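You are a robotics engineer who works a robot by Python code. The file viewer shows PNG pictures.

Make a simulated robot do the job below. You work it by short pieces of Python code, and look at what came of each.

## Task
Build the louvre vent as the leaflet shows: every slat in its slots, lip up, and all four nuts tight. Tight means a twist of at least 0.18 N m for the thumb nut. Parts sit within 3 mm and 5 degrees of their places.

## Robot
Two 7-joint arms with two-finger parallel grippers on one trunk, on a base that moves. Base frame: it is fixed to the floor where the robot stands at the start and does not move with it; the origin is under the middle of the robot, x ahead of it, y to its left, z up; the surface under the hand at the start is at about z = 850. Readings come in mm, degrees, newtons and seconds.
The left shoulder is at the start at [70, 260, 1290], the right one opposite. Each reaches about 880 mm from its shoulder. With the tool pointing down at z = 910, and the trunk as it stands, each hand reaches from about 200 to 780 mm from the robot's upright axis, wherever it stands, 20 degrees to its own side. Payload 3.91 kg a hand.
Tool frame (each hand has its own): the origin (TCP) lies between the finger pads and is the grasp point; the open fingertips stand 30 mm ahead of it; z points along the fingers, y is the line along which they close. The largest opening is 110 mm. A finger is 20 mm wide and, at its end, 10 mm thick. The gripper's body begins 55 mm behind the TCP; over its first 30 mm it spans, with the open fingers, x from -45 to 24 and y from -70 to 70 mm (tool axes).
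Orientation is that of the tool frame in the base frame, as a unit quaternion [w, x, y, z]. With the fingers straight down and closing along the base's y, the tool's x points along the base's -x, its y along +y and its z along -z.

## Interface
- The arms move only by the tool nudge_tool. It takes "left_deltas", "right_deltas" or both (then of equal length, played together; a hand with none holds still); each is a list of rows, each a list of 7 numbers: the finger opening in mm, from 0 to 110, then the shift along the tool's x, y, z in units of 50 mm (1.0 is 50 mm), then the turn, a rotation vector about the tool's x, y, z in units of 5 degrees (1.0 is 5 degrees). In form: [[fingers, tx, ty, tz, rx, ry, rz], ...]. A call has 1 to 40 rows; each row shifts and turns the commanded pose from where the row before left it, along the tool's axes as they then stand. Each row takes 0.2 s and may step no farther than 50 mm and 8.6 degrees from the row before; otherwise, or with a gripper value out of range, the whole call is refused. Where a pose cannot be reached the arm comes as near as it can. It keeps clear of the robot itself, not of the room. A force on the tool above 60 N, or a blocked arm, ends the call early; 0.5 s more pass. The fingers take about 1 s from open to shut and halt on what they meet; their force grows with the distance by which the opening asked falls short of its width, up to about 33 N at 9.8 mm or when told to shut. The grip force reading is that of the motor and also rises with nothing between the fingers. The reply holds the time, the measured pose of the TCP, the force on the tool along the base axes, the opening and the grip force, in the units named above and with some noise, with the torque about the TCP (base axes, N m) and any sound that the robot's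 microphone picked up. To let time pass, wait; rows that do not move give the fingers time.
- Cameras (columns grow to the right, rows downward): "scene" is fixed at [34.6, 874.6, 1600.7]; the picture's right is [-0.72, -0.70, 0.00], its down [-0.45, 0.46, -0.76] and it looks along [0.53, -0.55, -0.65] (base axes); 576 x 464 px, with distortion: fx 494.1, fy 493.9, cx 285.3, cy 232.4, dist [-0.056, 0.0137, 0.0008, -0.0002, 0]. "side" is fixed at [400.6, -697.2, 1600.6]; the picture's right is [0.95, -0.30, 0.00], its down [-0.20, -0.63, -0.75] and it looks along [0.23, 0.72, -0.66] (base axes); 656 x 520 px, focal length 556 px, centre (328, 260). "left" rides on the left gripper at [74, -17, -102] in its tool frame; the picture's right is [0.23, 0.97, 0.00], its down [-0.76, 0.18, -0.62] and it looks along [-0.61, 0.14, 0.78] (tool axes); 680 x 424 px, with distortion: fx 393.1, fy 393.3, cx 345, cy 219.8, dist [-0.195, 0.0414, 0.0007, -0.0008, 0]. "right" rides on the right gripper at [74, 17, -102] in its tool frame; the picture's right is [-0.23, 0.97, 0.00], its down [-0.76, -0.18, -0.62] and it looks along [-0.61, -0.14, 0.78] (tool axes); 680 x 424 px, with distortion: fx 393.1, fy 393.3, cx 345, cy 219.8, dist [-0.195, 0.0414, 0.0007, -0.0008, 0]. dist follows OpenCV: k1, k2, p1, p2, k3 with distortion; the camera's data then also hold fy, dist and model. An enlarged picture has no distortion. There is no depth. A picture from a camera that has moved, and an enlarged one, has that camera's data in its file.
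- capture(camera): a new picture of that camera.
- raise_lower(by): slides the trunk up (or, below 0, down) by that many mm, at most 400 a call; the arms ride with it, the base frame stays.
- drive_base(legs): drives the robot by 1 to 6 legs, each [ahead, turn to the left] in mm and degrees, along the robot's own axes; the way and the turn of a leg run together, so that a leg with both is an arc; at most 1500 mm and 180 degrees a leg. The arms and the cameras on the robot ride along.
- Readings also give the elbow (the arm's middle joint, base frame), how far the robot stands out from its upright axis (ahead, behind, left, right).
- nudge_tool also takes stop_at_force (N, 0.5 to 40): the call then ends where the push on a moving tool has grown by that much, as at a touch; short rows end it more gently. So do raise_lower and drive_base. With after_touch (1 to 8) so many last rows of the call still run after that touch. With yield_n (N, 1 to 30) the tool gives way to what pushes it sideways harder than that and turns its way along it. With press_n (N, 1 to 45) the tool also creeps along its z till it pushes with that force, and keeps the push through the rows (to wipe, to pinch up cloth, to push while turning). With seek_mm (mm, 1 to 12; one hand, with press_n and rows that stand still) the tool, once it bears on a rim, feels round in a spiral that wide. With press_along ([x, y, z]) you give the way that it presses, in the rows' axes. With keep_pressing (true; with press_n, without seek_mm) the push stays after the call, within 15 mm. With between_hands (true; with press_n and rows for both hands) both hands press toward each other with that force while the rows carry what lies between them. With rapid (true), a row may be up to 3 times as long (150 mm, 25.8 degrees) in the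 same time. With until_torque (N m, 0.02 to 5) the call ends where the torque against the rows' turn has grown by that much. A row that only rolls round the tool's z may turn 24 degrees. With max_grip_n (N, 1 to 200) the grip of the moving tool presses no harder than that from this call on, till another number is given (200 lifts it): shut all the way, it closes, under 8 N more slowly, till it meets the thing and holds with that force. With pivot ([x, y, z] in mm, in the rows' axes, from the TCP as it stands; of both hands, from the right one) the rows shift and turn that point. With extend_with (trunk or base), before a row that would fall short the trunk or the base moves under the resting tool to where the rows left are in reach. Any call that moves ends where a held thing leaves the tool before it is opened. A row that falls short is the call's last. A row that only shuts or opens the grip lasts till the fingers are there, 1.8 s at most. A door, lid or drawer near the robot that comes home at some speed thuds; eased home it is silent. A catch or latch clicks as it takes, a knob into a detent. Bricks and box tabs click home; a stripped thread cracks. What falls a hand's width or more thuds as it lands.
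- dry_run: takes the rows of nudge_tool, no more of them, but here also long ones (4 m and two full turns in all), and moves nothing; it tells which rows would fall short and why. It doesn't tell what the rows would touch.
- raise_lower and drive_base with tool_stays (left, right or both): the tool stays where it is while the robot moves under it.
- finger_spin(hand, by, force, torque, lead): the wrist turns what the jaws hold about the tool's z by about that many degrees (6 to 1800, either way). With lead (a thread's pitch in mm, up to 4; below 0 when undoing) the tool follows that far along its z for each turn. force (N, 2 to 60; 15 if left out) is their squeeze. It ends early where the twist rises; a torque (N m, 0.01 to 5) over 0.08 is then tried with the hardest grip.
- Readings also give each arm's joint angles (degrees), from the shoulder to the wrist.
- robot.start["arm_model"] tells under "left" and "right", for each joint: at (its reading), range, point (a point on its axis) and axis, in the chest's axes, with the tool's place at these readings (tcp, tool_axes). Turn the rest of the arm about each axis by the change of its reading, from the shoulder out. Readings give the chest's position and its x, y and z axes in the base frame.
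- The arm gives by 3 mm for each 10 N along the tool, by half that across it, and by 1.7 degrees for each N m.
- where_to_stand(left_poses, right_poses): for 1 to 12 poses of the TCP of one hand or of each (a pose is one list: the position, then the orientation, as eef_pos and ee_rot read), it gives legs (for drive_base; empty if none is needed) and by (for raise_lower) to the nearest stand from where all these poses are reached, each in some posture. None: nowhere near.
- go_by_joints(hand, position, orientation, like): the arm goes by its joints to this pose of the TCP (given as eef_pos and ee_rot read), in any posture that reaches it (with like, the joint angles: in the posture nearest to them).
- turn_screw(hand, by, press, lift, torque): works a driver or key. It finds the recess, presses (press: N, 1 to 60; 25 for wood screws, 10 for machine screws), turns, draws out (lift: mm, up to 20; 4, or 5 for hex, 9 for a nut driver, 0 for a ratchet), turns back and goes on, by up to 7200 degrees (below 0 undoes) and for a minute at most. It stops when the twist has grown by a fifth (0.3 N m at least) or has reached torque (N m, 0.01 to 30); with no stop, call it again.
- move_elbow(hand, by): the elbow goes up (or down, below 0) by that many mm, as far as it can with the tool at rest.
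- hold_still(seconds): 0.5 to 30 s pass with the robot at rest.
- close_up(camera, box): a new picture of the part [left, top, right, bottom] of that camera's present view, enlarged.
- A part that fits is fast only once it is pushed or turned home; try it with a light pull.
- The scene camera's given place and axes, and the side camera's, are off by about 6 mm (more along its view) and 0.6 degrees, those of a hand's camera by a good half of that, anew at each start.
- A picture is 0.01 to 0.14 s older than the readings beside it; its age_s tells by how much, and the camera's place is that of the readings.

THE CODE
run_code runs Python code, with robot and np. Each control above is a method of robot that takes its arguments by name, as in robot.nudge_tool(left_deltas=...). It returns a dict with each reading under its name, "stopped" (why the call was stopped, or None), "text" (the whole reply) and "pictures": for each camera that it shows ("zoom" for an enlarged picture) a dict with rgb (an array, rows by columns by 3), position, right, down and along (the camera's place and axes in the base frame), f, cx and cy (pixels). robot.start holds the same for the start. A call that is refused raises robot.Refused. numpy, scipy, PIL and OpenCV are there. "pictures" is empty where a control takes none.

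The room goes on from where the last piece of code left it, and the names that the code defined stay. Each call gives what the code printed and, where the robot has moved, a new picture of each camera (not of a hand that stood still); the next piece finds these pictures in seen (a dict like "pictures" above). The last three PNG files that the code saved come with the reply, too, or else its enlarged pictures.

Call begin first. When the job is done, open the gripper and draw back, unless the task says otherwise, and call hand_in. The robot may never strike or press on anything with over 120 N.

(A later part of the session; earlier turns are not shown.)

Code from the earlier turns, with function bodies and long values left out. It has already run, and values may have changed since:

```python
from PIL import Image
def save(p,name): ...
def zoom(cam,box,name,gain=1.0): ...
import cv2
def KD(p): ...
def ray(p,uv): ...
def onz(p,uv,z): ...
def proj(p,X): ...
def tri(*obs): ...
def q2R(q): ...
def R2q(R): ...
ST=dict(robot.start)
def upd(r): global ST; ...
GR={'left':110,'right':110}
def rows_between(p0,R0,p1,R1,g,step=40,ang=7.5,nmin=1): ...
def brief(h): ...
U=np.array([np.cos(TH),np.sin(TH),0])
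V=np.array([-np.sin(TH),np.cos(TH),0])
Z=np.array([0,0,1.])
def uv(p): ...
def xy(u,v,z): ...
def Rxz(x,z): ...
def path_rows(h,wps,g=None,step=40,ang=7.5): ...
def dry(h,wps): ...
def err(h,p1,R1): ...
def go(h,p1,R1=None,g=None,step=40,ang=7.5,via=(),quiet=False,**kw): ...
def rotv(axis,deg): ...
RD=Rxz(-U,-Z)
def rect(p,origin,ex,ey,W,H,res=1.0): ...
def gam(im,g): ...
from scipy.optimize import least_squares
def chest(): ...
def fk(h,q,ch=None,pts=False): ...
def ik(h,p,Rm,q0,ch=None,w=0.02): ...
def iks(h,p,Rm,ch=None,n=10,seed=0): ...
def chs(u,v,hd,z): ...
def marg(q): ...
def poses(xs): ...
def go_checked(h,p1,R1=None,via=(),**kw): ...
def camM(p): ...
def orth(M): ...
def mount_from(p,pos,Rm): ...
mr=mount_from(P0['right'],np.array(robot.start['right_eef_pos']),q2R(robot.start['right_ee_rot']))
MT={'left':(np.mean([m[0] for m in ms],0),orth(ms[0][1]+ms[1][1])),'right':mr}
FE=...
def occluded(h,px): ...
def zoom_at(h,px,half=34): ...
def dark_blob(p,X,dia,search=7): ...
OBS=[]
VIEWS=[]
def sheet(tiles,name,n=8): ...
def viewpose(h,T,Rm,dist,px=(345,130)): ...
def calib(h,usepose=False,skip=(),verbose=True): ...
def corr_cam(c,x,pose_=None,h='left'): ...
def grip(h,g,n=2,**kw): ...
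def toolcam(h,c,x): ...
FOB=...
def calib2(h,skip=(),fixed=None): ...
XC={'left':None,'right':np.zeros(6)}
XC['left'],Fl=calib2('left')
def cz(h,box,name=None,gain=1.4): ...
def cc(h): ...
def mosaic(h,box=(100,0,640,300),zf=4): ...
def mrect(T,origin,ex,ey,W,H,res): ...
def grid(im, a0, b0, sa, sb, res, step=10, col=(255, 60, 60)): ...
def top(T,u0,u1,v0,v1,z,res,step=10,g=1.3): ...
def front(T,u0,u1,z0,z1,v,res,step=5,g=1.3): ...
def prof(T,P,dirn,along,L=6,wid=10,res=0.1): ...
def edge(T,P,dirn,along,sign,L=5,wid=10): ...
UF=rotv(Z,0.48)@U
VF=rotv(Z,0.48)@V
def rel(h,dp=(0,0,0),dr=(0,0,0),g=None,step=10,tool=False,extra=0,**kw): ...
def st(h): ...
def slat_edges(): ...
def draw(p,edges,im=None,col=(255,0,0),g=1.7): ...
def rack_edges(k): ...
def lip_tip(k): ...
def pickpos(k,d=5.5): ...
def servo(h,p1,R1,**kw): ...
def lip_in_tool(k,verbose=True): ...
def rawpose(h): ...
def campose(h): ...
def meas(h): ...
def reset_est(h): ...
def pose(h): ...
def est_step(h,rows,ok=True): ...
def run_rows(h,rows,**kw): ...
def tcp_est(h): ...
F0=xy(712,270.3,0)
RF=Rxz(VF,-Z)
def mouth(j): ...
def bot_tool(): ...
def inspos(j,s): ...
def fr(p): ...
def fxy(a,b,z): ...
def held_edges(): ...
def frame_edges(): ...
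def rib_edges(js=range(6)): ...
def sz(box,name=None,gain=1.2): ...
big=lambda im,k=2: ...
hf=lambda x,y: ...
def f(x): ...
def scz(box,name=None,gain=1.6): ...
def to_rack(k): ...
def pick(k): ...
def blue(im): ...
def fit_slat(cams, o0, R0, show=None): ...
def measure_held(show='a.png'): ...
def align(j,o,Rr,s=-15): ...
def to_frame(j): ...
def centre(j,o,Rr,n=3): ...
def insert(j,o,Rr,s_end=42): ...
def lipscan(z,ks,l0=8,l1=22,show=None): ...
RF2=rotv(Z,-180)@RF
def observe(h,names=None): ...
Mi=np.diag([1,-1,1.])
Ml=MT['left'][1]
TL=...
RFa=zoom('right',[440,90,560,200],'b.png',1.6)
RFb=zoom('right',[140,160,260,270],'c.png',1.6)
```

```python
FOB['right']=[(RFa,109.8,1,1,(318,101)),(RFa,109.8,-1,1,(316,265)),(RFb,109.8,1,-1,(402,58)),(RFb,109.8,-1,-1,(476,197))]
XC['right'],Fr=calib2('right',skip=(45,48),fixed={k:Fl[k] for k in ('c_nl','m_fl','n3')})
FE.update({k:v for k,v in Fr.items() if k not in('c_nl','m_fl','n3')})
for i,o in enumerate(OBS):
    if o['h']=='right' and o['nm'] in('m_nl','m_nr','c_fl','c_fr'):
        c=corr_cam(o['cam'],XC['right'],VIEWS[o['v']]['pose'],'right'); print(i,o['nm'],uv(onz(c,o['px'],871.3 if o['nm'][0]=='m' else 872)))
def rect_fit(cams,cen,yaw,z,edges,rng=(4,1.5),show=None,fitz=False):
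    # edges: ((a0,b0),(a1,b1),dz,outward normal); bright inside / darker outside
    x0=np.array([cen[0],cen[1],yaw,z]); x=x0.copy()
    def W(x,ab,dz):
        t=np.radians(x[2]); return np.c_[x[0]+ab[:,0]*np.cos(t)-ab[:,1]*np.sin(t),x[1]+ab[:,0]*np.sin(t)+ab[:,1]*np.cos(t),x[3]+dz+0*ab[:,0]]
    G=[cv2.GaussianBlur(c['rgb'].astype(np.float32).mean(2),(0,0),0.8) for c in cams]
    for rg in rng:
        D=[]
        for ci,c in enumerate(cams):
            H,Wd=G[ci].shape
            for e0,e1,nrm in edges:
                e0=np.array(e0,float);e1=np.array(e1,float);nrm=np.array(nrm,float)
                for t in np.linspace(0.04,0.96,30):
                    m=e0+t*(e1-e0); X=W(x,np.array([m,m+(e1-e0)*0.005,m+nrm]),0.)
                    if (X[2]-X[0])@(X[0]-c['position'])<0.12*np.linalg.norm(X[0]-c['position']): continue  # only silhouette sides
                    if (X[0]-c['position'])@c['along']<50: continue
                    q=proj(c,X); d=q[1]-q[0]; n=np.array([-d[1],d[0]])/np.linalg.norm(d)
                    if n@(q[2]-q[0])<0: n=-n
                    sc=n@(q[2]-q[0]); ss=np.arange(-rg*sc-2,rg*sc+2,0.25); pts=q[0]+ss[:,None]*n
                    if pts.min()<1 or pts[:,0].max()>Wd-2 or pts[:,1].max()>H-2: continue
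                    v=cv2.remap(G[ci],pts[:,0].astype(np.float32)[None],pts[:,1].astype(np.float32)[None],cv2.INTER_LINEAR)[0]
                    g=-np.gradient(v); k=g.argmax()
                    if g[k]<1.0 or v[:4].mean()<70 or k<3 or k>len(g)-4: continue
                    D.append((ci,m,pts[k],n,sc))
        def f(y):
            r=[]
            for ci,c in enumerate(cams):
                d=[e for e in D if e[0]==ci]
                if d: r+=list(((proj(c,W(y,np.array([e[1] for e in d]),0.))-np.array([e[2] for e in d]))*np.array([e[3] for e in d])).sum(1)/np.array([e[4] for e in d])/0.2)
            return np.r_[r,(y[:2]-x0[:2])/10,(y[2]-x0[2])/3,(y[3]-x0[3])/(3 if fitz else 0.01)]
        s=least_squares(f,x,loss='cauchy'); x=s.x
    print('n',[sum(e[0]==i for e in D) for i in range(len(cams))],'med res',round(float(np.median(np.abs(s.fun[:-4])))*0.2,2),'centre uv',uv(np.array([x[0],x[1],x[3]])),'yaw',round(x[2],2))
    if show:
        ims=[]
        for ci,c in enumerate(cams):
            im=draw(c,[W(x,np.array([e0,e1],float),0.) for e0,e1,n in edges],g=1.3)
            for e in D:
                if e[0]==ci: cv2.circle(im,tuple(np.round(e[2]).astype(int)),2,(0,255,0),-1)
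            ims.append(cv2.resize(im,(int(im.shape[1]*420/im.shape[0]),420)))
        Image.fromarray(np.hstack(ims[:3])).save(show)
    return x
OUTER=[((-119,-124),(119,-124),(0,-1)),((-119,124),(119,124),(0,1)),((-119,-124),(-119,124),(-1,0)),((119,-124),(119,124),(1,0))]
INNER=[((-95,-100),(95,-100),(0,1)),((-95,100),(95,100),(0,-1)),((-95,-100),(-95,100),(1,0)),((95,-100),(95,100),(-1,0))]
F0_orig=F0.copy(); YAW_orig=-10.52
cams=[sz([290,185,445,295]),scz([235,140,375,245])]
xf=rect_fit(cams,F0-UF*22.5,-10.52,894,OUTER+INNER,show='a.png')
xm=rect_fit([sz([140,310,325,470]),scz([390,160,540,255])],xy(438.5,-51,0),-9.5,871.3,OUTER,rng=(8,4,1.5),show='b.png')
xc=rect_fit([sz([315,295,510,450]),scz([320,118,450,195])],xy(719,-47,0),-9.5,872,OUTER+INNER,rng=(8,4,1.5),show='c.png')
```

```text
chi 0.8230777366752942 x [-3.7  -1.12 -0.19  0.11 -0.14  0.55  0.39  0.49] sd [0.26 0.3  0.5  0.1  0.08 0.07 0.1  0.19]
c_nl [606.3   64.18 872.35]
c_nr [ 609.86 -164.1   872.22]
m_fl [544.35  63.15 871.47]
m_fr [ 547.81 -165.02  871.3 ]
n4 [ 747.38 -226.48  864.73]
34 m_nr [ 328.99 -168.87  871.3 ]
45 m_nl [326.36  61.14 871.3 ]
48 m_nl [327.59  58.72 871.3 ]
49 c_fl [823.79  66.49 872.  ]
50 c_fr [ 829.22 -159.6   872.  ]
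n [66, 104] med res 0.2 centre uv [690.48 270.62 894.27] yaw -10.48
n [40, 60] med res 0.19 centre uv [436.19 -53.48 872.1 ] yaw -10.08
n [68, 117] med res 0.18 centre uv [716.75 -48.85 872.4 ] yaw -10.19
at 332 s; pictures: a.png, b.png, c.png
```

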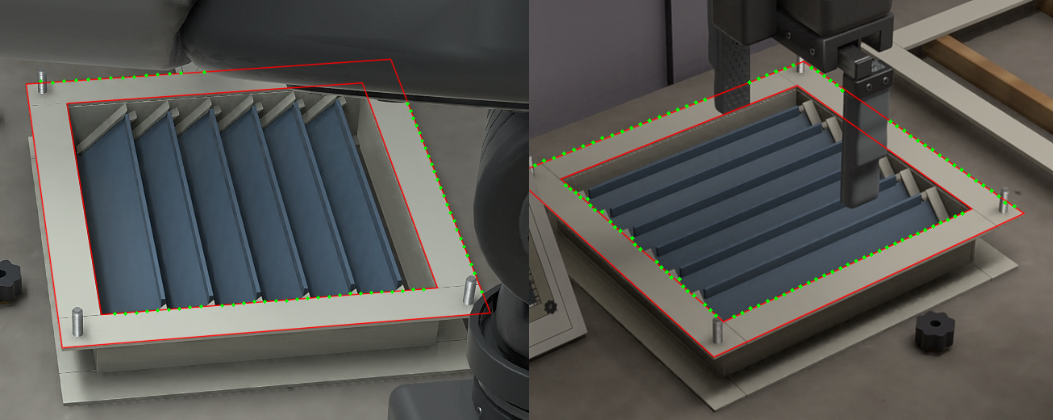

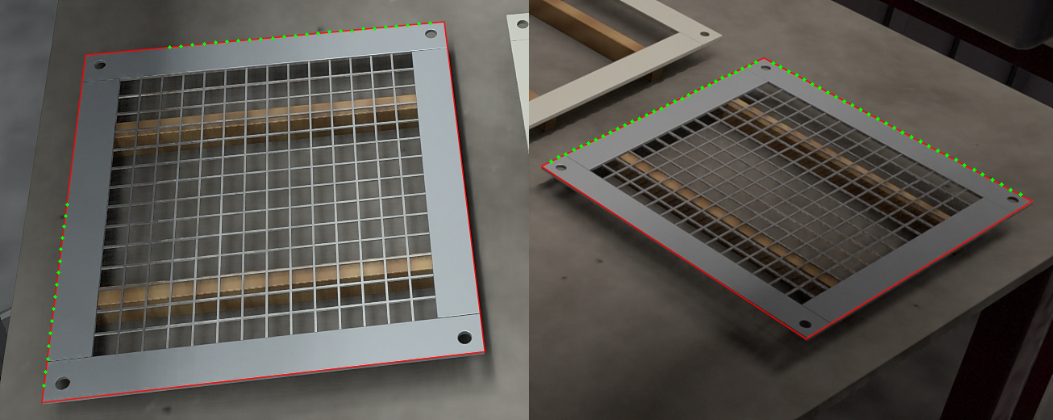

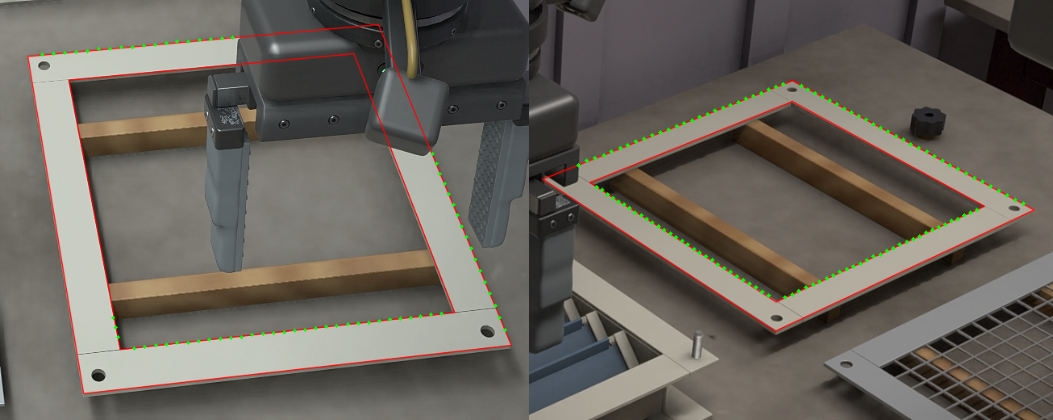

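```python
def setframe(x):
    global F0,UF,VF,RF,RF2
    F0=np.array([x[0],x[1],0.]); t=np.radians(x[2]); UF=np.array([np.cos(t),np.sin(t),0]); VF=np.cross(Z,UF); RF=Rxz(VF,-Z); RF2=Rxz(-VF,-Z)
setframe(xf)
go_checked('right',xy(600,-190,1040),Rxz(-V,-Z),g=60)
go_checked('left',fxy(-22,136.5,960),RF,via=[(xy(600,340,1030),rotv(Z,-90)@RF),(fxy(-50,110,1000),RF)],g=50,step=25)
go('left',fxy(-22,136.5,935),RF,step=6,stop_at_force=4)
cz('left',[150,20,550,280],'a.png',1.3); sz([290,130,420,240],'b.png');
```

```text
right uv [ 599.25 -189.66 1039.09] err [ 0.67 -0.47  0.91] [0.03 0.17 0.11] F [-0.8 -0.6  0.3] w 59.9 j [  95.   38. -125.  124.  -61.  -14.   82.]
left uv [666.74 406.86 960.11] err [ 0.5  -0.05 -0.11] [-0.1  -0.09  0.13] F [ 0.4  0.1 -0.1] w 50.1 j [  79.   43. -113.   99.  -61.  -12.   55.]
left uv [667.62 406.93 935.06] err [-0.37  0.05 -0.06] [-0.14 -0.02  0.07] F [ 0.1  0.  -0.1] w 50.1 j [  76.   41. -114.   95.  -58.  -13.   53.]
at 341 s; pictures: scene, right, left, side, a.png, b.png
```

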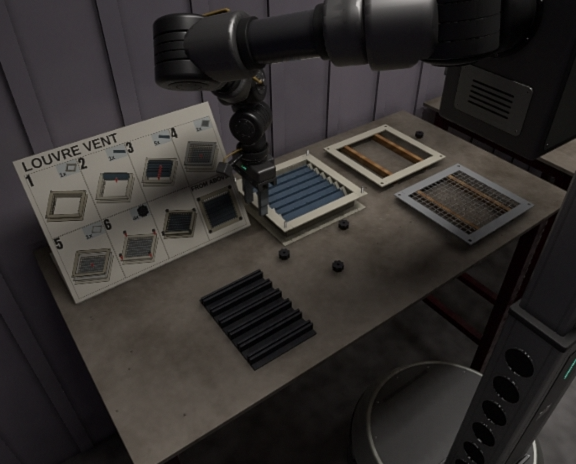

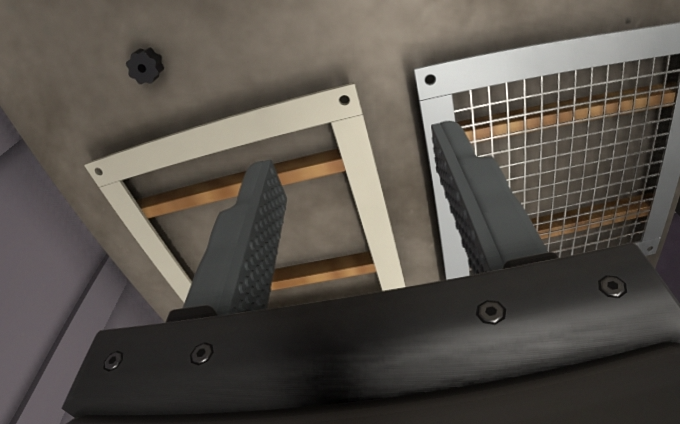

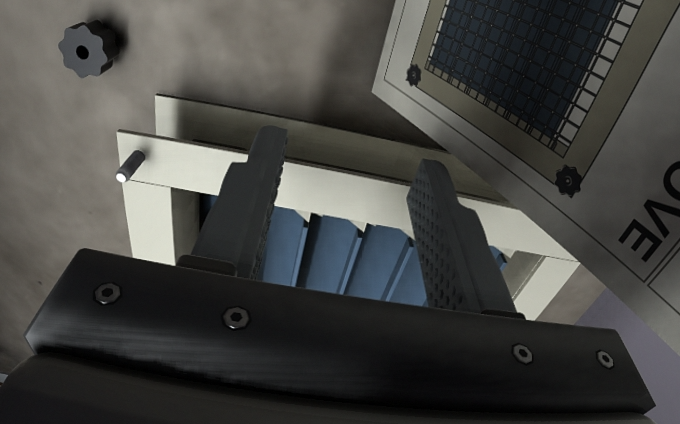

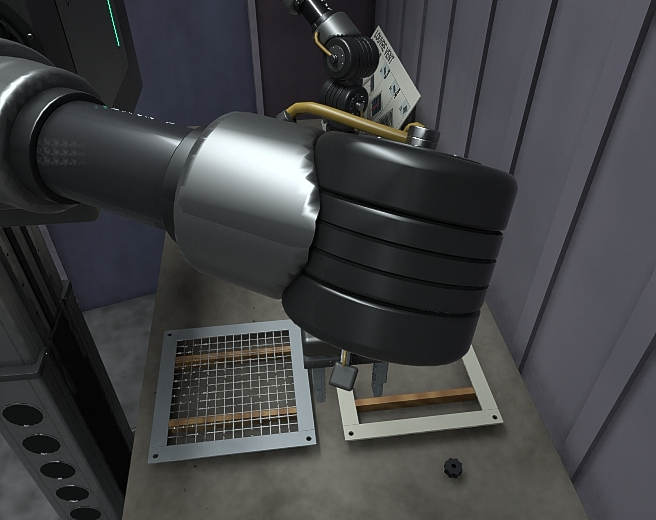

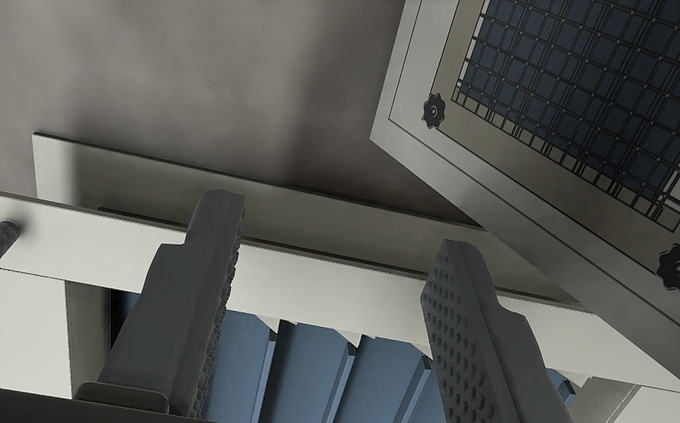

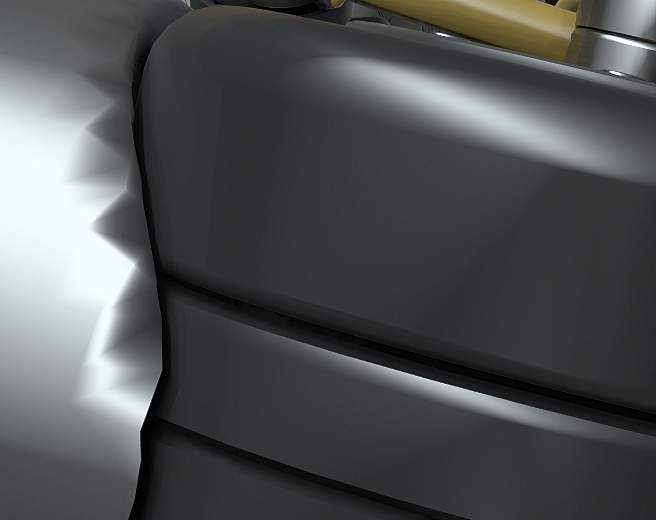

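```python
r=rel('left',-Z*20,step=4,stop_at_force=3); st('left'); assert not r['stopped']
r=rel('left',-VF*8,step=2,stop_at_force=22); st('left')
scz([225,140,375,250],'a.png')
r=rel('left',-VF*24,step=3,stop_at_force=22); st('left')
rel('left',VF*5,step=2.5); st('left')
rel('left',Z*70,step=15); st('left')
```

```text
STOPPED stopped in row 5 (left hand): the force on the tool changed by as much as was asked; the commanded pose now lies on the row's line, as far along as the tool got
left uv [667.88 405.39 925.46] Fuv [ 1.39  0.17 -0.8 ] M [-0.06 -0.01  0.01] w 50.1 gf 0.0 stop stopped in row 5 (left hand): the force on the tool changed by as much as was asked; the commanded pose now lies on the row's line, as far along as the tool got
Traceback (most recent call last):
  File "code66", line 2, in <module>
    r=rel('left',-Z*20,step=4,stop_at_force=3); st('left'); assert not r['stopped']
                                                                   ^^^^^^^^^^^^^^^^
AssertionError
at 343 s; pictures: scene, left, side
```

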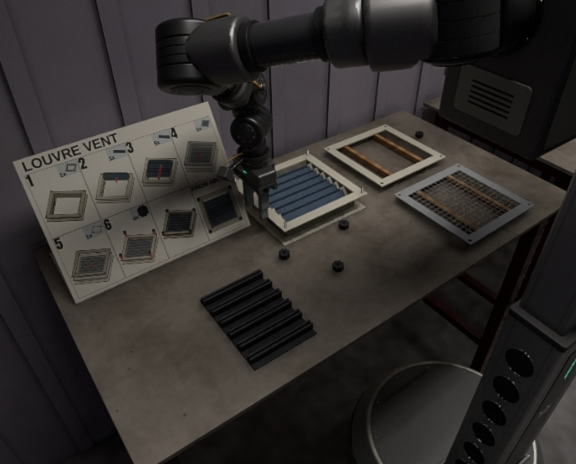

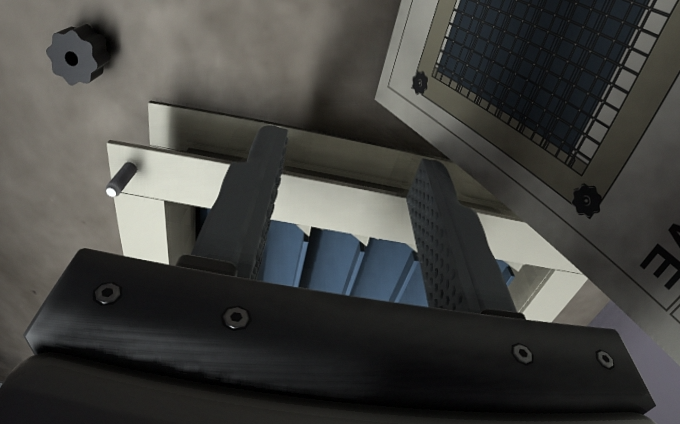

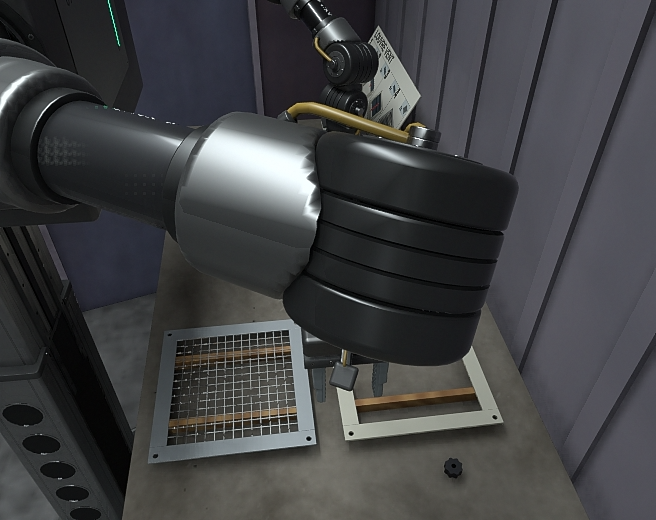

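```python
rel('left',Z*3); upd(robot.hold_still(seconds=0.5)); st('left')
z=cz('left',[200,110,500,260],'a.png',1.4)
p,Rm=pose('left'); print('tcp frame coords',fr(p))
print('flange edge b',[(a,round(124+edge([z],fxy(a,124,894),VF,UF,-1,L=4,wid=6),2)) for a in (-72,-35,-20,-10)])
scz([232,165,300,235],'b.png',1.9)
zl=cz('left',[330,40,560,200],'c.png',1.4)
```

```text
left uv [667.67 405.38 928.01] Fuv [-0.77 -0.76 -0.1 ] M [-0.03 -0.01  0.  ] w 50.1 gf 0.1 stop None
tcp frame coords [-21.58 134.96 928.01]
flange edge b [(-72, np.float64(124.9)), (-35, np.float64(124.8)), (-20, np.float64(124.9)), (-10, np.float64(124.9))]
at 344 s; pictures: scene, side, a.png, b.png, c.png
```

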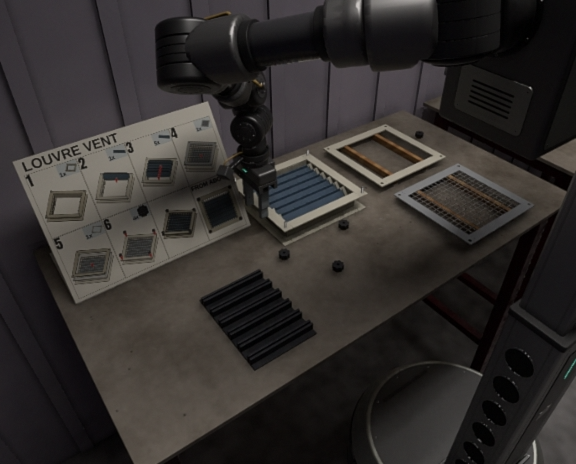

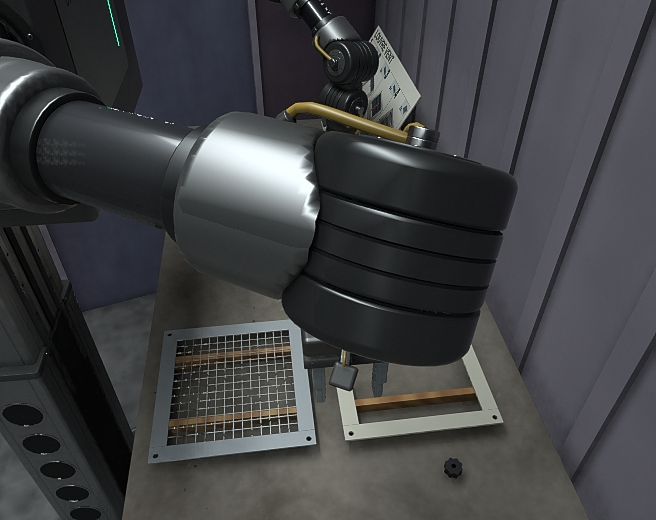

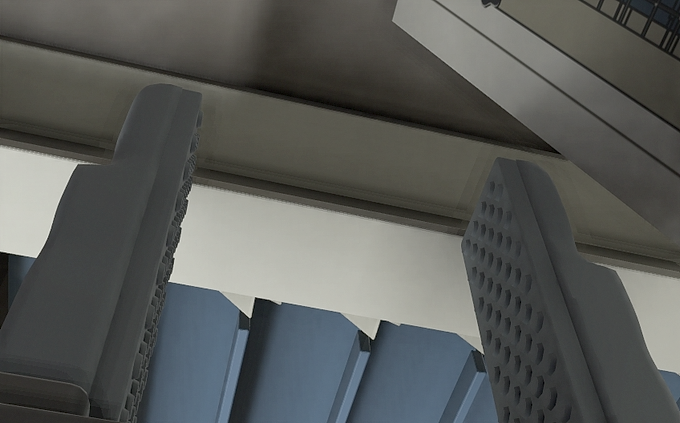

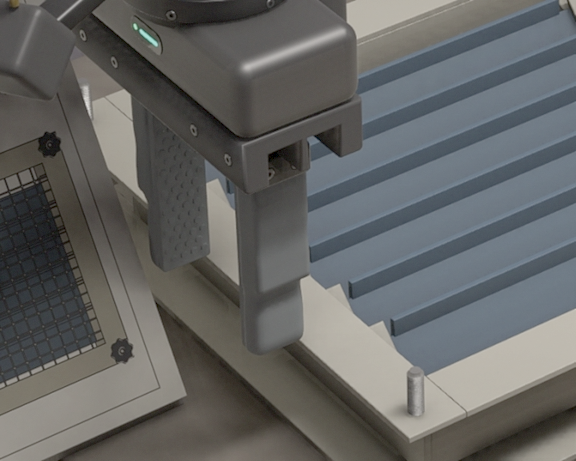

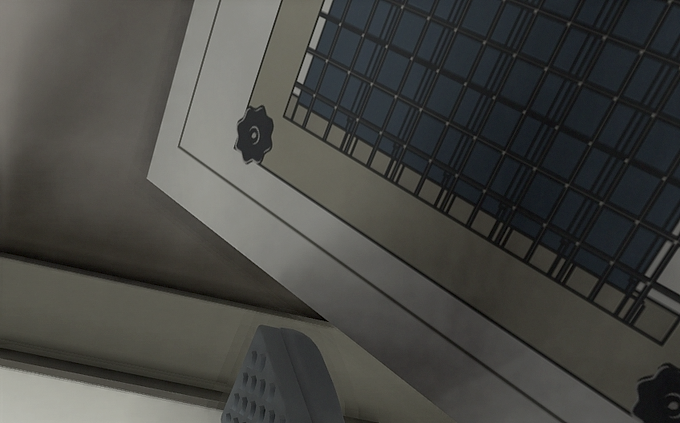

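```python
print('leaflet corner',fr(onz(zl,(147,178),853)))
rel('left',VF*2.2-UF*2); upd(robot.hold_still(seconds=0.5))
z=cz('left',[200,110,500,260]); p,Rm=pose('left')
gap=fr(p)[1]-10-(124+edge([z],fxy(-20,124,894),VF,UF,-1,L=4,wid=10)); print('gap',gap)
assert 1.0<gap<3.5
r=rel('left',-Z*12,step=3,stop_at_force=3); st('left'); assert not r['stopped']
r=rel('left',-VF*8,step=2,stop_at_force=22); st('left')
scz([225,140,375,250],'a.png')
r=rel('left',-VF*24,step=3,stop_at_force=22); st('left')
rel('left',VF*5,step=2.5); st('left')
rel('left',Z*70,step=15); st('left')
```

```text
leaflet corner [-13.   148.45 853.  ]
gap 2.0095753640517557
left uv [666.38 407.67 916.18] Fuv [ 0.37  0.17 -0.1 ] M [ 0.03 -0.03  0.  ] w 50.1 gf 0.0 stop None
filter reset [0.73 4.29 0.28] [ 0.34 -0.24  0.29]
left uv [666.35 404.02 916.47] Fuv [-0.45  6.53  2.2 ] M [ 0.12 -0.01  0.05] w 50.1 gf 0.1 stop None
left uv [666.28 379.88 916.33] Fuv [-0.53  4.28  0.3 ] M [0.11 0.   0.13] w 50.0 gf 0.0 stop None
filter reset [-0.83 -5.11  0.41] [-0.41  0.13 -0.28]
left uv [666.4  379.7  916.74] Fuv [ 0.14 -0.18 -0.7 ] M [ 0.02 -0.03  0.02] w 50.1 gf 0.1 stop None
left uv [666.52 380.72 986.66] Fuv [-0.55  0.2  -0.1 ] M [ 0.   -0.01 -0.02] w 50.1 gf 0.0 stop None
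at 352 s; pictures: scene, left, side, a.png
```

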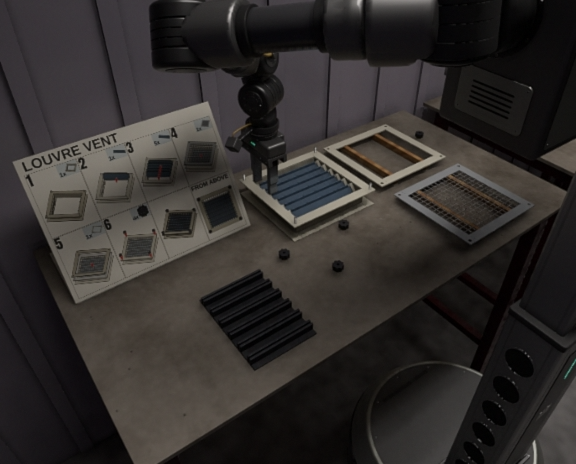

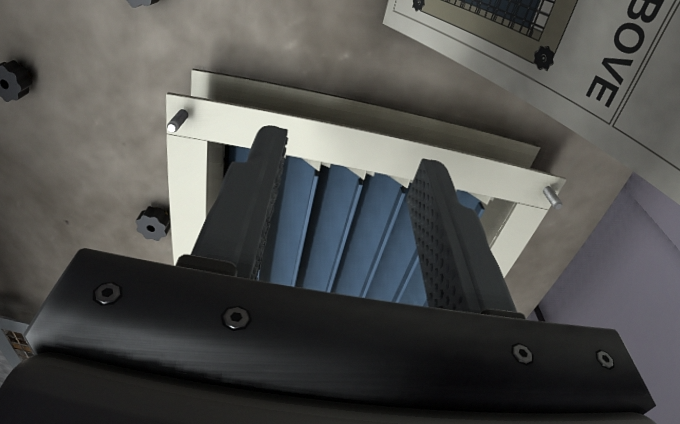

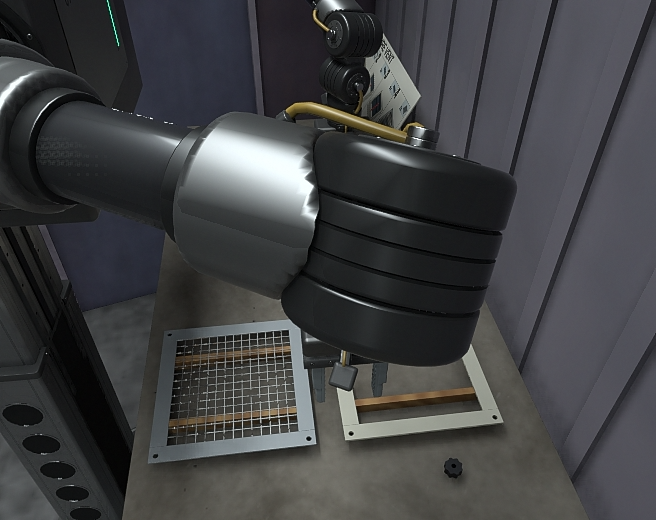

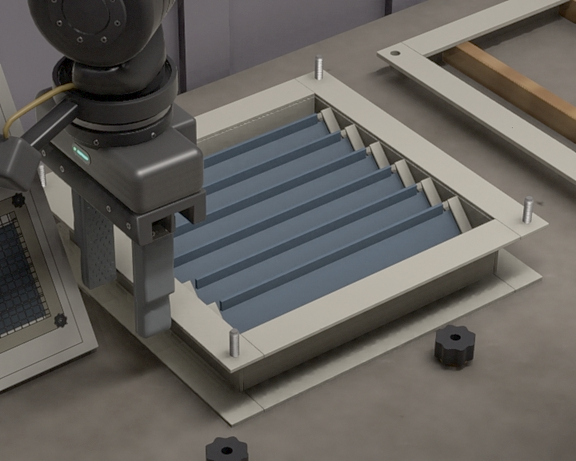

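```python
upd(robot.hold_still(seconds=0.5))
xf=rect_fit([scz([240,140,380,245]),cz('left',[130,40,600,260])],F0-VF*26,-10.5,894.2,OUTER+INNER,rng=(6,3,1.5),show='a.png'); setframe(xf)
LEAN=10
def holdposes(cen,yaw,zu,gap=0.0,da=0.0):
    t=np.radians(yaw); A=np.array([np.cos(t),np.sin(t),0]); B=np.cross(Z,A); out={}
    for h,sg in (('left',1),('right',-1)):
        l=np.radians(LEAN); Rm=Rxz(sg*B*np.cos(l)-Z*np.sin(l),-Z*np.cos(l)-sg*B*np.sin(l))
        C=np.array([cen[0],cen[1],zu])+sg*B*(124+gap)+A*da
        out[h]=(C-Rm@np.array([-10,0,21.]),Rm)
    return out
def rows2(wps,step=30,ang=6):
    cur={h:pose(h) for h in ('left','right')}; rows={'left':[],'right':[]}
    for w in wps:
        n=max(len(rows_between(*cur[h],*w[h],GR[h],step,ang)) for h in cur)
        for h in cur: rows[h]+=rows_between(*cur[h],*w[h],GR[h],1e9,1e9,nmin=n); cur[h]=w[h]
    return rows
def dry2(wps):
    r=rows2(wps,step=45,ang=8)
    if len(r['left'])>40: r=rows2(wps,step=100,ang=20)
    t=robot.dry_run(left_deltas=r['left'],right_deltas=r['right'])['text']; print('DRY',len(r['left']),t); return 'would fall short' not in t
def run2(rows,**kw):
    n=len(rows['left'])
    for i in range(0,n,40):
        r=upd(robot.nudge_tool(left_deltas=rows['left'][i:i+40],right_deltas=rows['right'][i:i+40],**kw))
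        short='out of reach' in r['text']
        if short: print('SHORT',[l for l in r['text'].split('\n') if 'out of reach' in l])
        for h in ('left','right'): est_step(h,rows[h][i:i+40],ok=not(r['stopped'] or short or 'press_n' in kw))
        if r['stopped']: print('STOPPED',r['stopped']); break
    return r
MC=xy(436.7,-53,0); MY=-10.08
GR['left']=GR['right']=60
dry2([holdposes(MC,MY,960,8),holdposes(MC,MY,870,8),holdposes(MC,MY,870,0),holdposes(MC,MY,950,0),holdposes(F0,xf[2],950,0),holdposes(F0,xf[2],903,0)])
```

```text
n [106, 45] med res 0.24 centre uv [690.54 244.75 894.21] yaw -10.12
DRY 25 every row is in reach
at 352 s; pictures: scene, side, a.png
```

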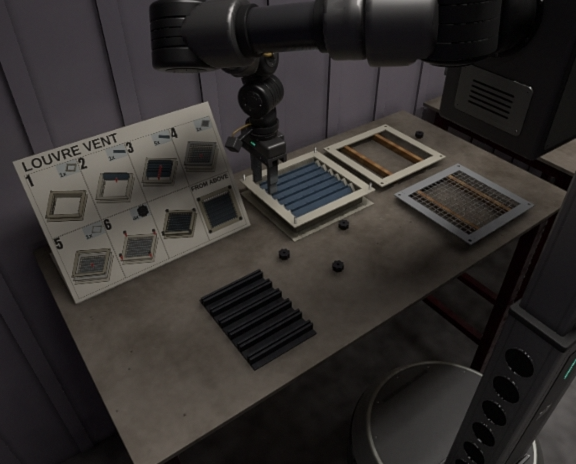

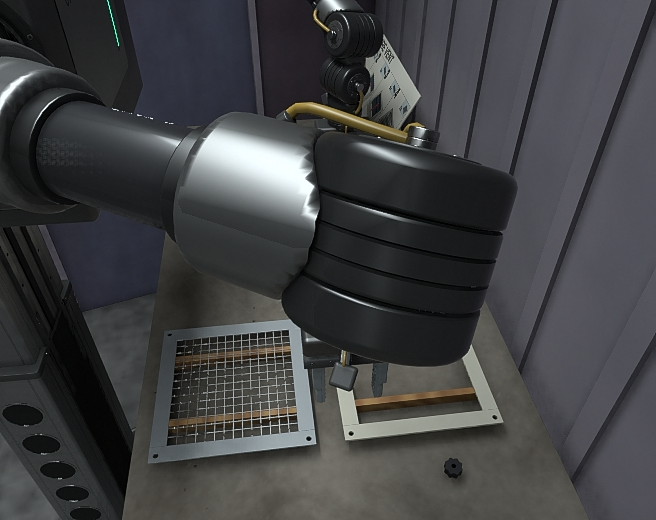

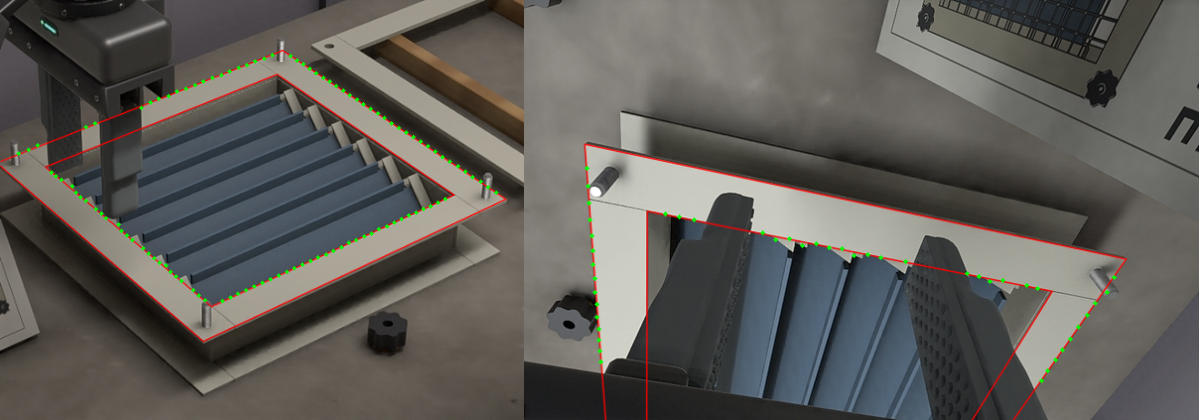

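```python
r=run2(rows2([holdposes(MC,MY,960,8),holdposes(MC,MY,900,6)]))
upd(robot.hold_still(seconds=0.5))
for h in ('left','right'): st(h); print(ST[h+'_joint angles'])
```

```text
left uv [434.63  89.24 918.92] Fuv [ 0.23 -0.16  0.8 ] M [-0.06 -0.01 -0.03] w 60.3 gf 0.0 stop None
[64.9, -1.9, -119.6, 117.8, -65.4, -40.2, 116.3]
right uv [ 439.87 -195.69  917.47] Fuv [-0.16  0.28 -0.1 ] M [ 0.05 -0.   -0.02] w 59.9 gf 0.1 stop None
[62.7, 53.0, -121.5, 130.9, -42.4, -41.1, 58.2]
at 356 s; pictures: scene, right, left, side
```

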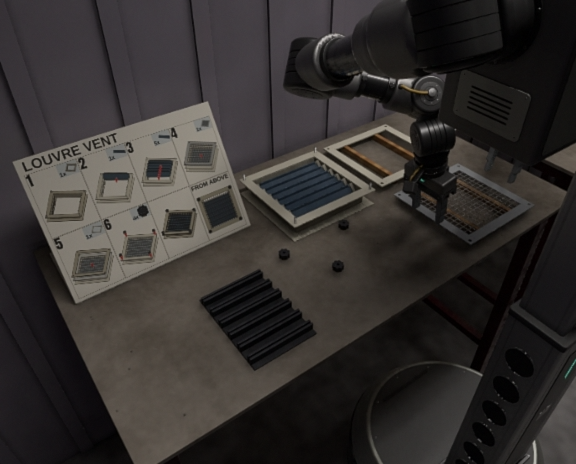

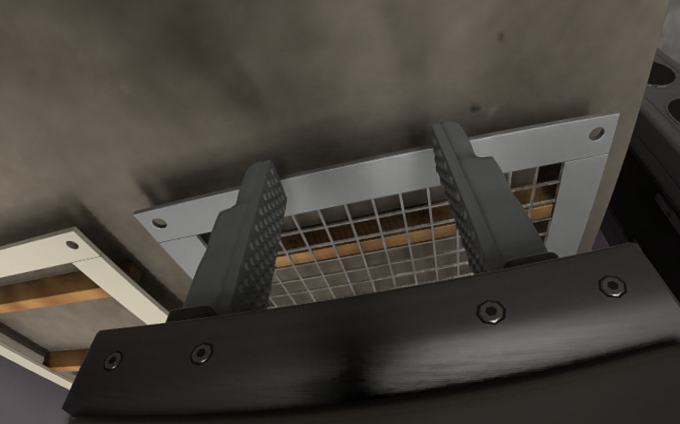

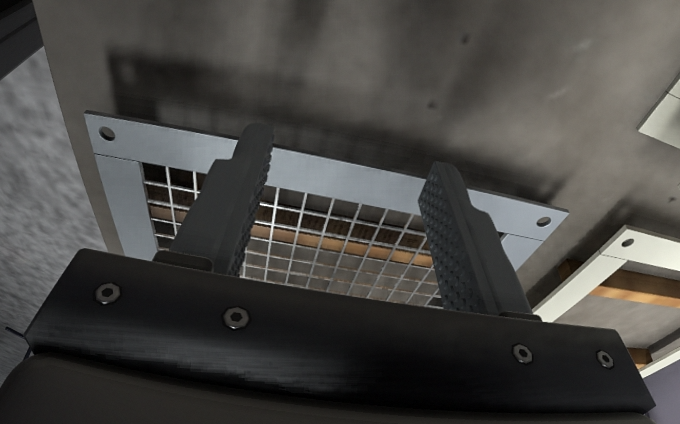

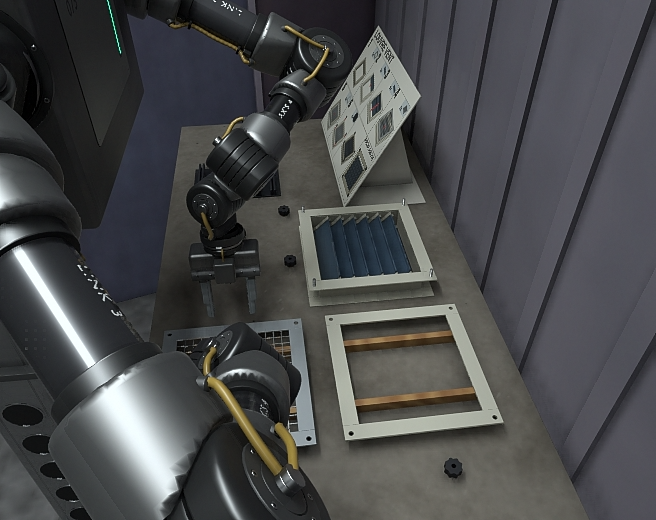

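```python
def holes(h,cen,yaw,ztop,tiles=None,search=7):
    t=np.radians(yaw); A=np.array([np.cos(t),np.sin(t),0]); B=np.cross(Z,A); sg=1 if h=='left' else -1
    c=cc(h); out=[]
    for sa in (-1,1):
        X=np.array([cen[0],cen[1],ztop])+A*109*sa+B*114*sg
        z=corr_cam(zoom_at(h,proj(c,X)[0]),XC[h],pose(h),h)
        b,dia,res,el=dark_blob(z,X,8,search); out.append((z,b))
        if tiles is not None:
            im=gam(z['rgb'],1.4).copy(); cv2.ellipse(im,el,(255,0,0),1); tiles.append(cv2.getRectSubPix(im,(240,240),(float(b[0]),float(b[1]))))
    P=[onz(z,b,ztop) for z,b in out]; o=out[0][0]['position']; k=218/np.linalg.norm(P[1]-P[0])
    loc=lambda p:np.array([(p-cen)@A,(p-cen)@B,p[2]])
    print(h,'holes',loc(P[0]),loc(P[1]),'z by scale',round(o[2]+k*(ztop-o[2]),2))
    return P
r=run2(rows2([holdposes(MC,MY,870,5)],step=5),stop_at_force=4)
upd(robot.hold_still(seconds=0.5)); TL=[]
for h in ('left','right'): st(h); holes(h,MC,MY,871.4,TL)
sheet(TL,'a.png',4)
hp=holdposes(MC,MY,870,5)
for h in hp: print(h,err(h,*hp[h]))
```

```text
left uv [434.18  89.95 889.5 ] Fuv [-0.51  0.51  0.2 ] M [ 0.02  0.   -0.04] w 60.3 gf 0.0 stop None
left holes [-108.73  114.35  871.4 ] [109.09 113.84 871.4 ] z by scale 871.32
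right uv [ 439.21 -195.53  888.95] Fuv [-0.21  0.57 -0.1 ] M [-0.01  0.02  0.02] w 59.9 gf 0.1 stop None
right holes [-107.76 -114.96  871.4 ] [ 109.22 -112.11  871.4 ] z by scale 870.92
left (array([ 0.14, -0.51, -0.56]), array([ 0.09, -0.12, -0.01]))
right (array([-0.21,  0.09, -0.01]), array([-0.07,  0.03,  0.01]))
at 358 s; pictures: scene, right, left, side, a.png
```

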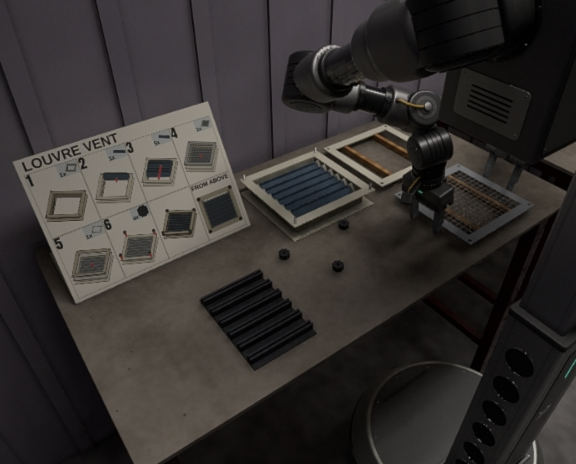

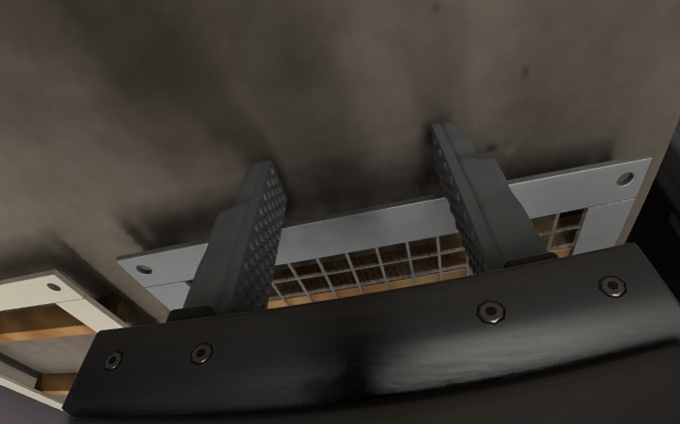

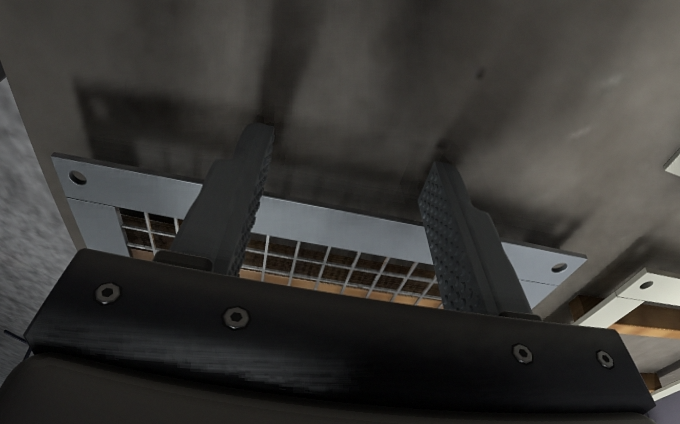

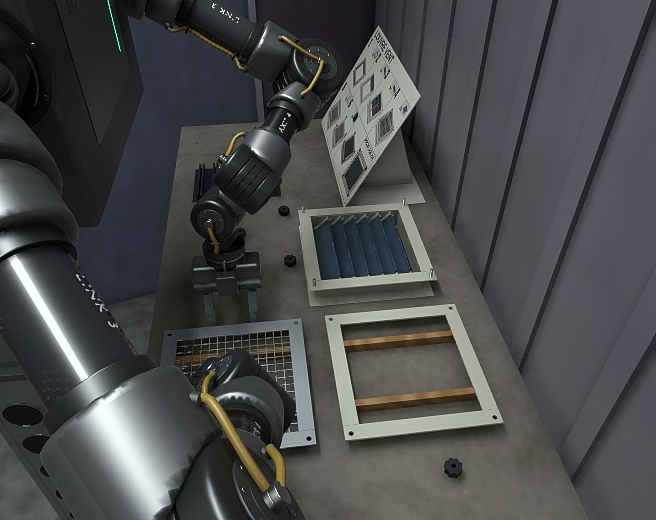

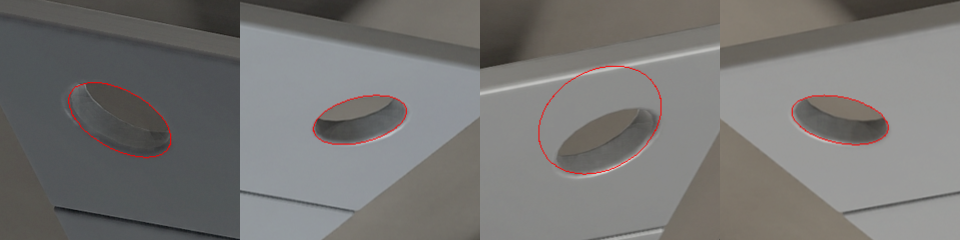

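```python
def circ(z,X,r=4.1,search=4,res=0.08):
    n=int((r+search+1.5)*2/res); o=X-(U-V)*n/2*res
    im=mrect([z],o,U,-V,n,n,res); f=np.log(cv2.GaussianBlur(im.astype(np.float32),(0,0),1.5)+10)
    gx=cv2.Sobel(f,cv2.CV_32F,1,0);gy=cv2.Sobel(f,cv2.CV_32F,0,1); sc=np.zeros((n,n),np.float32)
    for a in np.linspace(0,2*np.pi,72,endpoint=False):
        g=np.sqrt(np.minimum(np.linalg.norm(gx*np.cos(a)+gy*np.sin(a),axis=2),0.5))
        sc+=cv2.warpAffine(g,np.float32([[1,0,-r/res*np.cos(a)],[0,1,-r/res*np.sin(a)]]),(n,n))
    yy,xx=np.mgrid[:n,:n]; sc[(xx-n/2)**2+(yy-n/2)**2>(search/res)**2]=0
    y,x=np.unravel_index(sc.argmax(),sc.shape)
    t=np.ascontiguousarray(gam(im,1.4)); cv2.circle(t,(int(x),int(y)),int(r/res),(255,0,0),1)
    return o+U*x*res-V*y*res,cv2.resize(t,(240,240))
def holes(h,cen,yaw,ztop,tiles=None,search=4,verbose=True):
    t=np.radians(yaw); A=np.array([np.cos(t),np.sin(t),0]); B=np.cross(Z,A); sg=1 if h=='left' else -1
    c=cc(h); P=[]; cen=np.array([cen[0],cen[1],0])
    for sa in (-1,1):
        X=cen+Z*ztop+A*109*sa+B*114*sg
        z=corr_cam(zoom_at(h,proj(c,X)[0]),XC[h],pose(h),h)
        p,t_=circ(z,X,search=search); P.append(p)
        if tiles is not None: tiles.append(t_)
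    o=c['position']; k=218/np.linalg.norm(P[1]-P[0])
    loc=lambda p:np.array([(p-cen)@A,(p-cen)@B,p[2]])
    if verbose: print(h,'holes',loc(P[0]),loc(P[1]),'z by scale',round(o[2]+k*(ztop-o[2]),2))
    return P
r=run2(rows2([holdposes(MC,MY,870,0.3)],step=2),stop_at_force=5)
for h in ('left','right'): st(h)
z0={h:[[60,0,0,0,0,0,0]]*8 for h in ('left','right')}
r=run2(z0,press_n=12,between_hands=True); print(r['text'])
TL=[]
for h in ('left','right'): st(h); holes(h,MC,MY,871.4,TL)
sheet(TL,'a.png',4)
```

```text
left uv [434.81  84.58 889.37] Fuv [-0.53 -0.92 -0.3 ] M [0. 0. 0.] w 60.3 gf 0.1 stop None
right uv [ 438.98 -191.21  888.84] Fuv [0.47 0.7  0.5 ] M [-0.01 -0.01  0.03] w 59.9 gf 0.0 stop None
time: 361.1
left_eef_pos: [443.9, -1.1, 890.1]
left_ee_rot: [0.052, 0.764, 0.64, -0.06]
left_contact_force: [2.2, 13.0, 3.3]
left_mean force: [1.8, 11.16, 3.05]
left_moment: [0.19, -0.02, 0.07]
left_gripper_width: 60.3
left_finger_force: 0.1
left_joint angles: [61.2, -1.9, -120.5, 111.2, -62.6, -40.9, 109.6]
left_elbow: [637.6, 184.2, 1211.5]
right_eef_pos: [392.9, -269.7, 888.3]
right_ee_rot: [0.063, -0.64, 0.764, 0.052]
right_contact_force: [0.1, -13.3, 2.6]
right_mean force: [-1.63, -11.82, 2.01]
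right_moment: [-0.2, 0.07, -0.03]
right_gripper_width: 59.9
right_finger_force: 0.1
right_joint angles: [57.9, 51.0, -121.2, 125.8, -37.6, -42.3, 53.4]
right_elbow: [384.4, -541.2, 1256.0]
left joints allow a turn about the tool's z of: [290.0, -70.0]
right joints allow a turn about the tool's z of: [120.0, -220.0]
trunk travel left (down, up): [-915.0, 25.0]
robot x, y, heading: [217.1, 41.3, -11.3]
stands out: [475.0, 284.0, 325.0, 615.0]
chest position: [210.5, 40.8, 1405.4]
chest axes: [[0.9815, -0.1917, 0.0], [0.1917, 0.9815, 0.0003], [-0.0001, -0.0003, 1.0]]
left uv [435.86  84.13 889.83] Fuv [-0.32 13.18  3.3 ] M [0.19 0.02 0.07] w 60.3 gf 0.1 stop None
left holes [-109.42  112.89  871.4 ] [109.94 113.02 871.4 ] z by scale 872.06
right uv [ 437.66 -189.96  888.34] Fuv [  2.64 -13.04   2.6 ] M [-0.21  0.03 -0.03] w 59.9 gf 0.1 stop None
right holes [-109.46 -113.03  871.4 ] [ 108.78 -113.04  871.4 ] z by scale 871.52
at 361 s; pictures: scene, right, left, side, a.png
```

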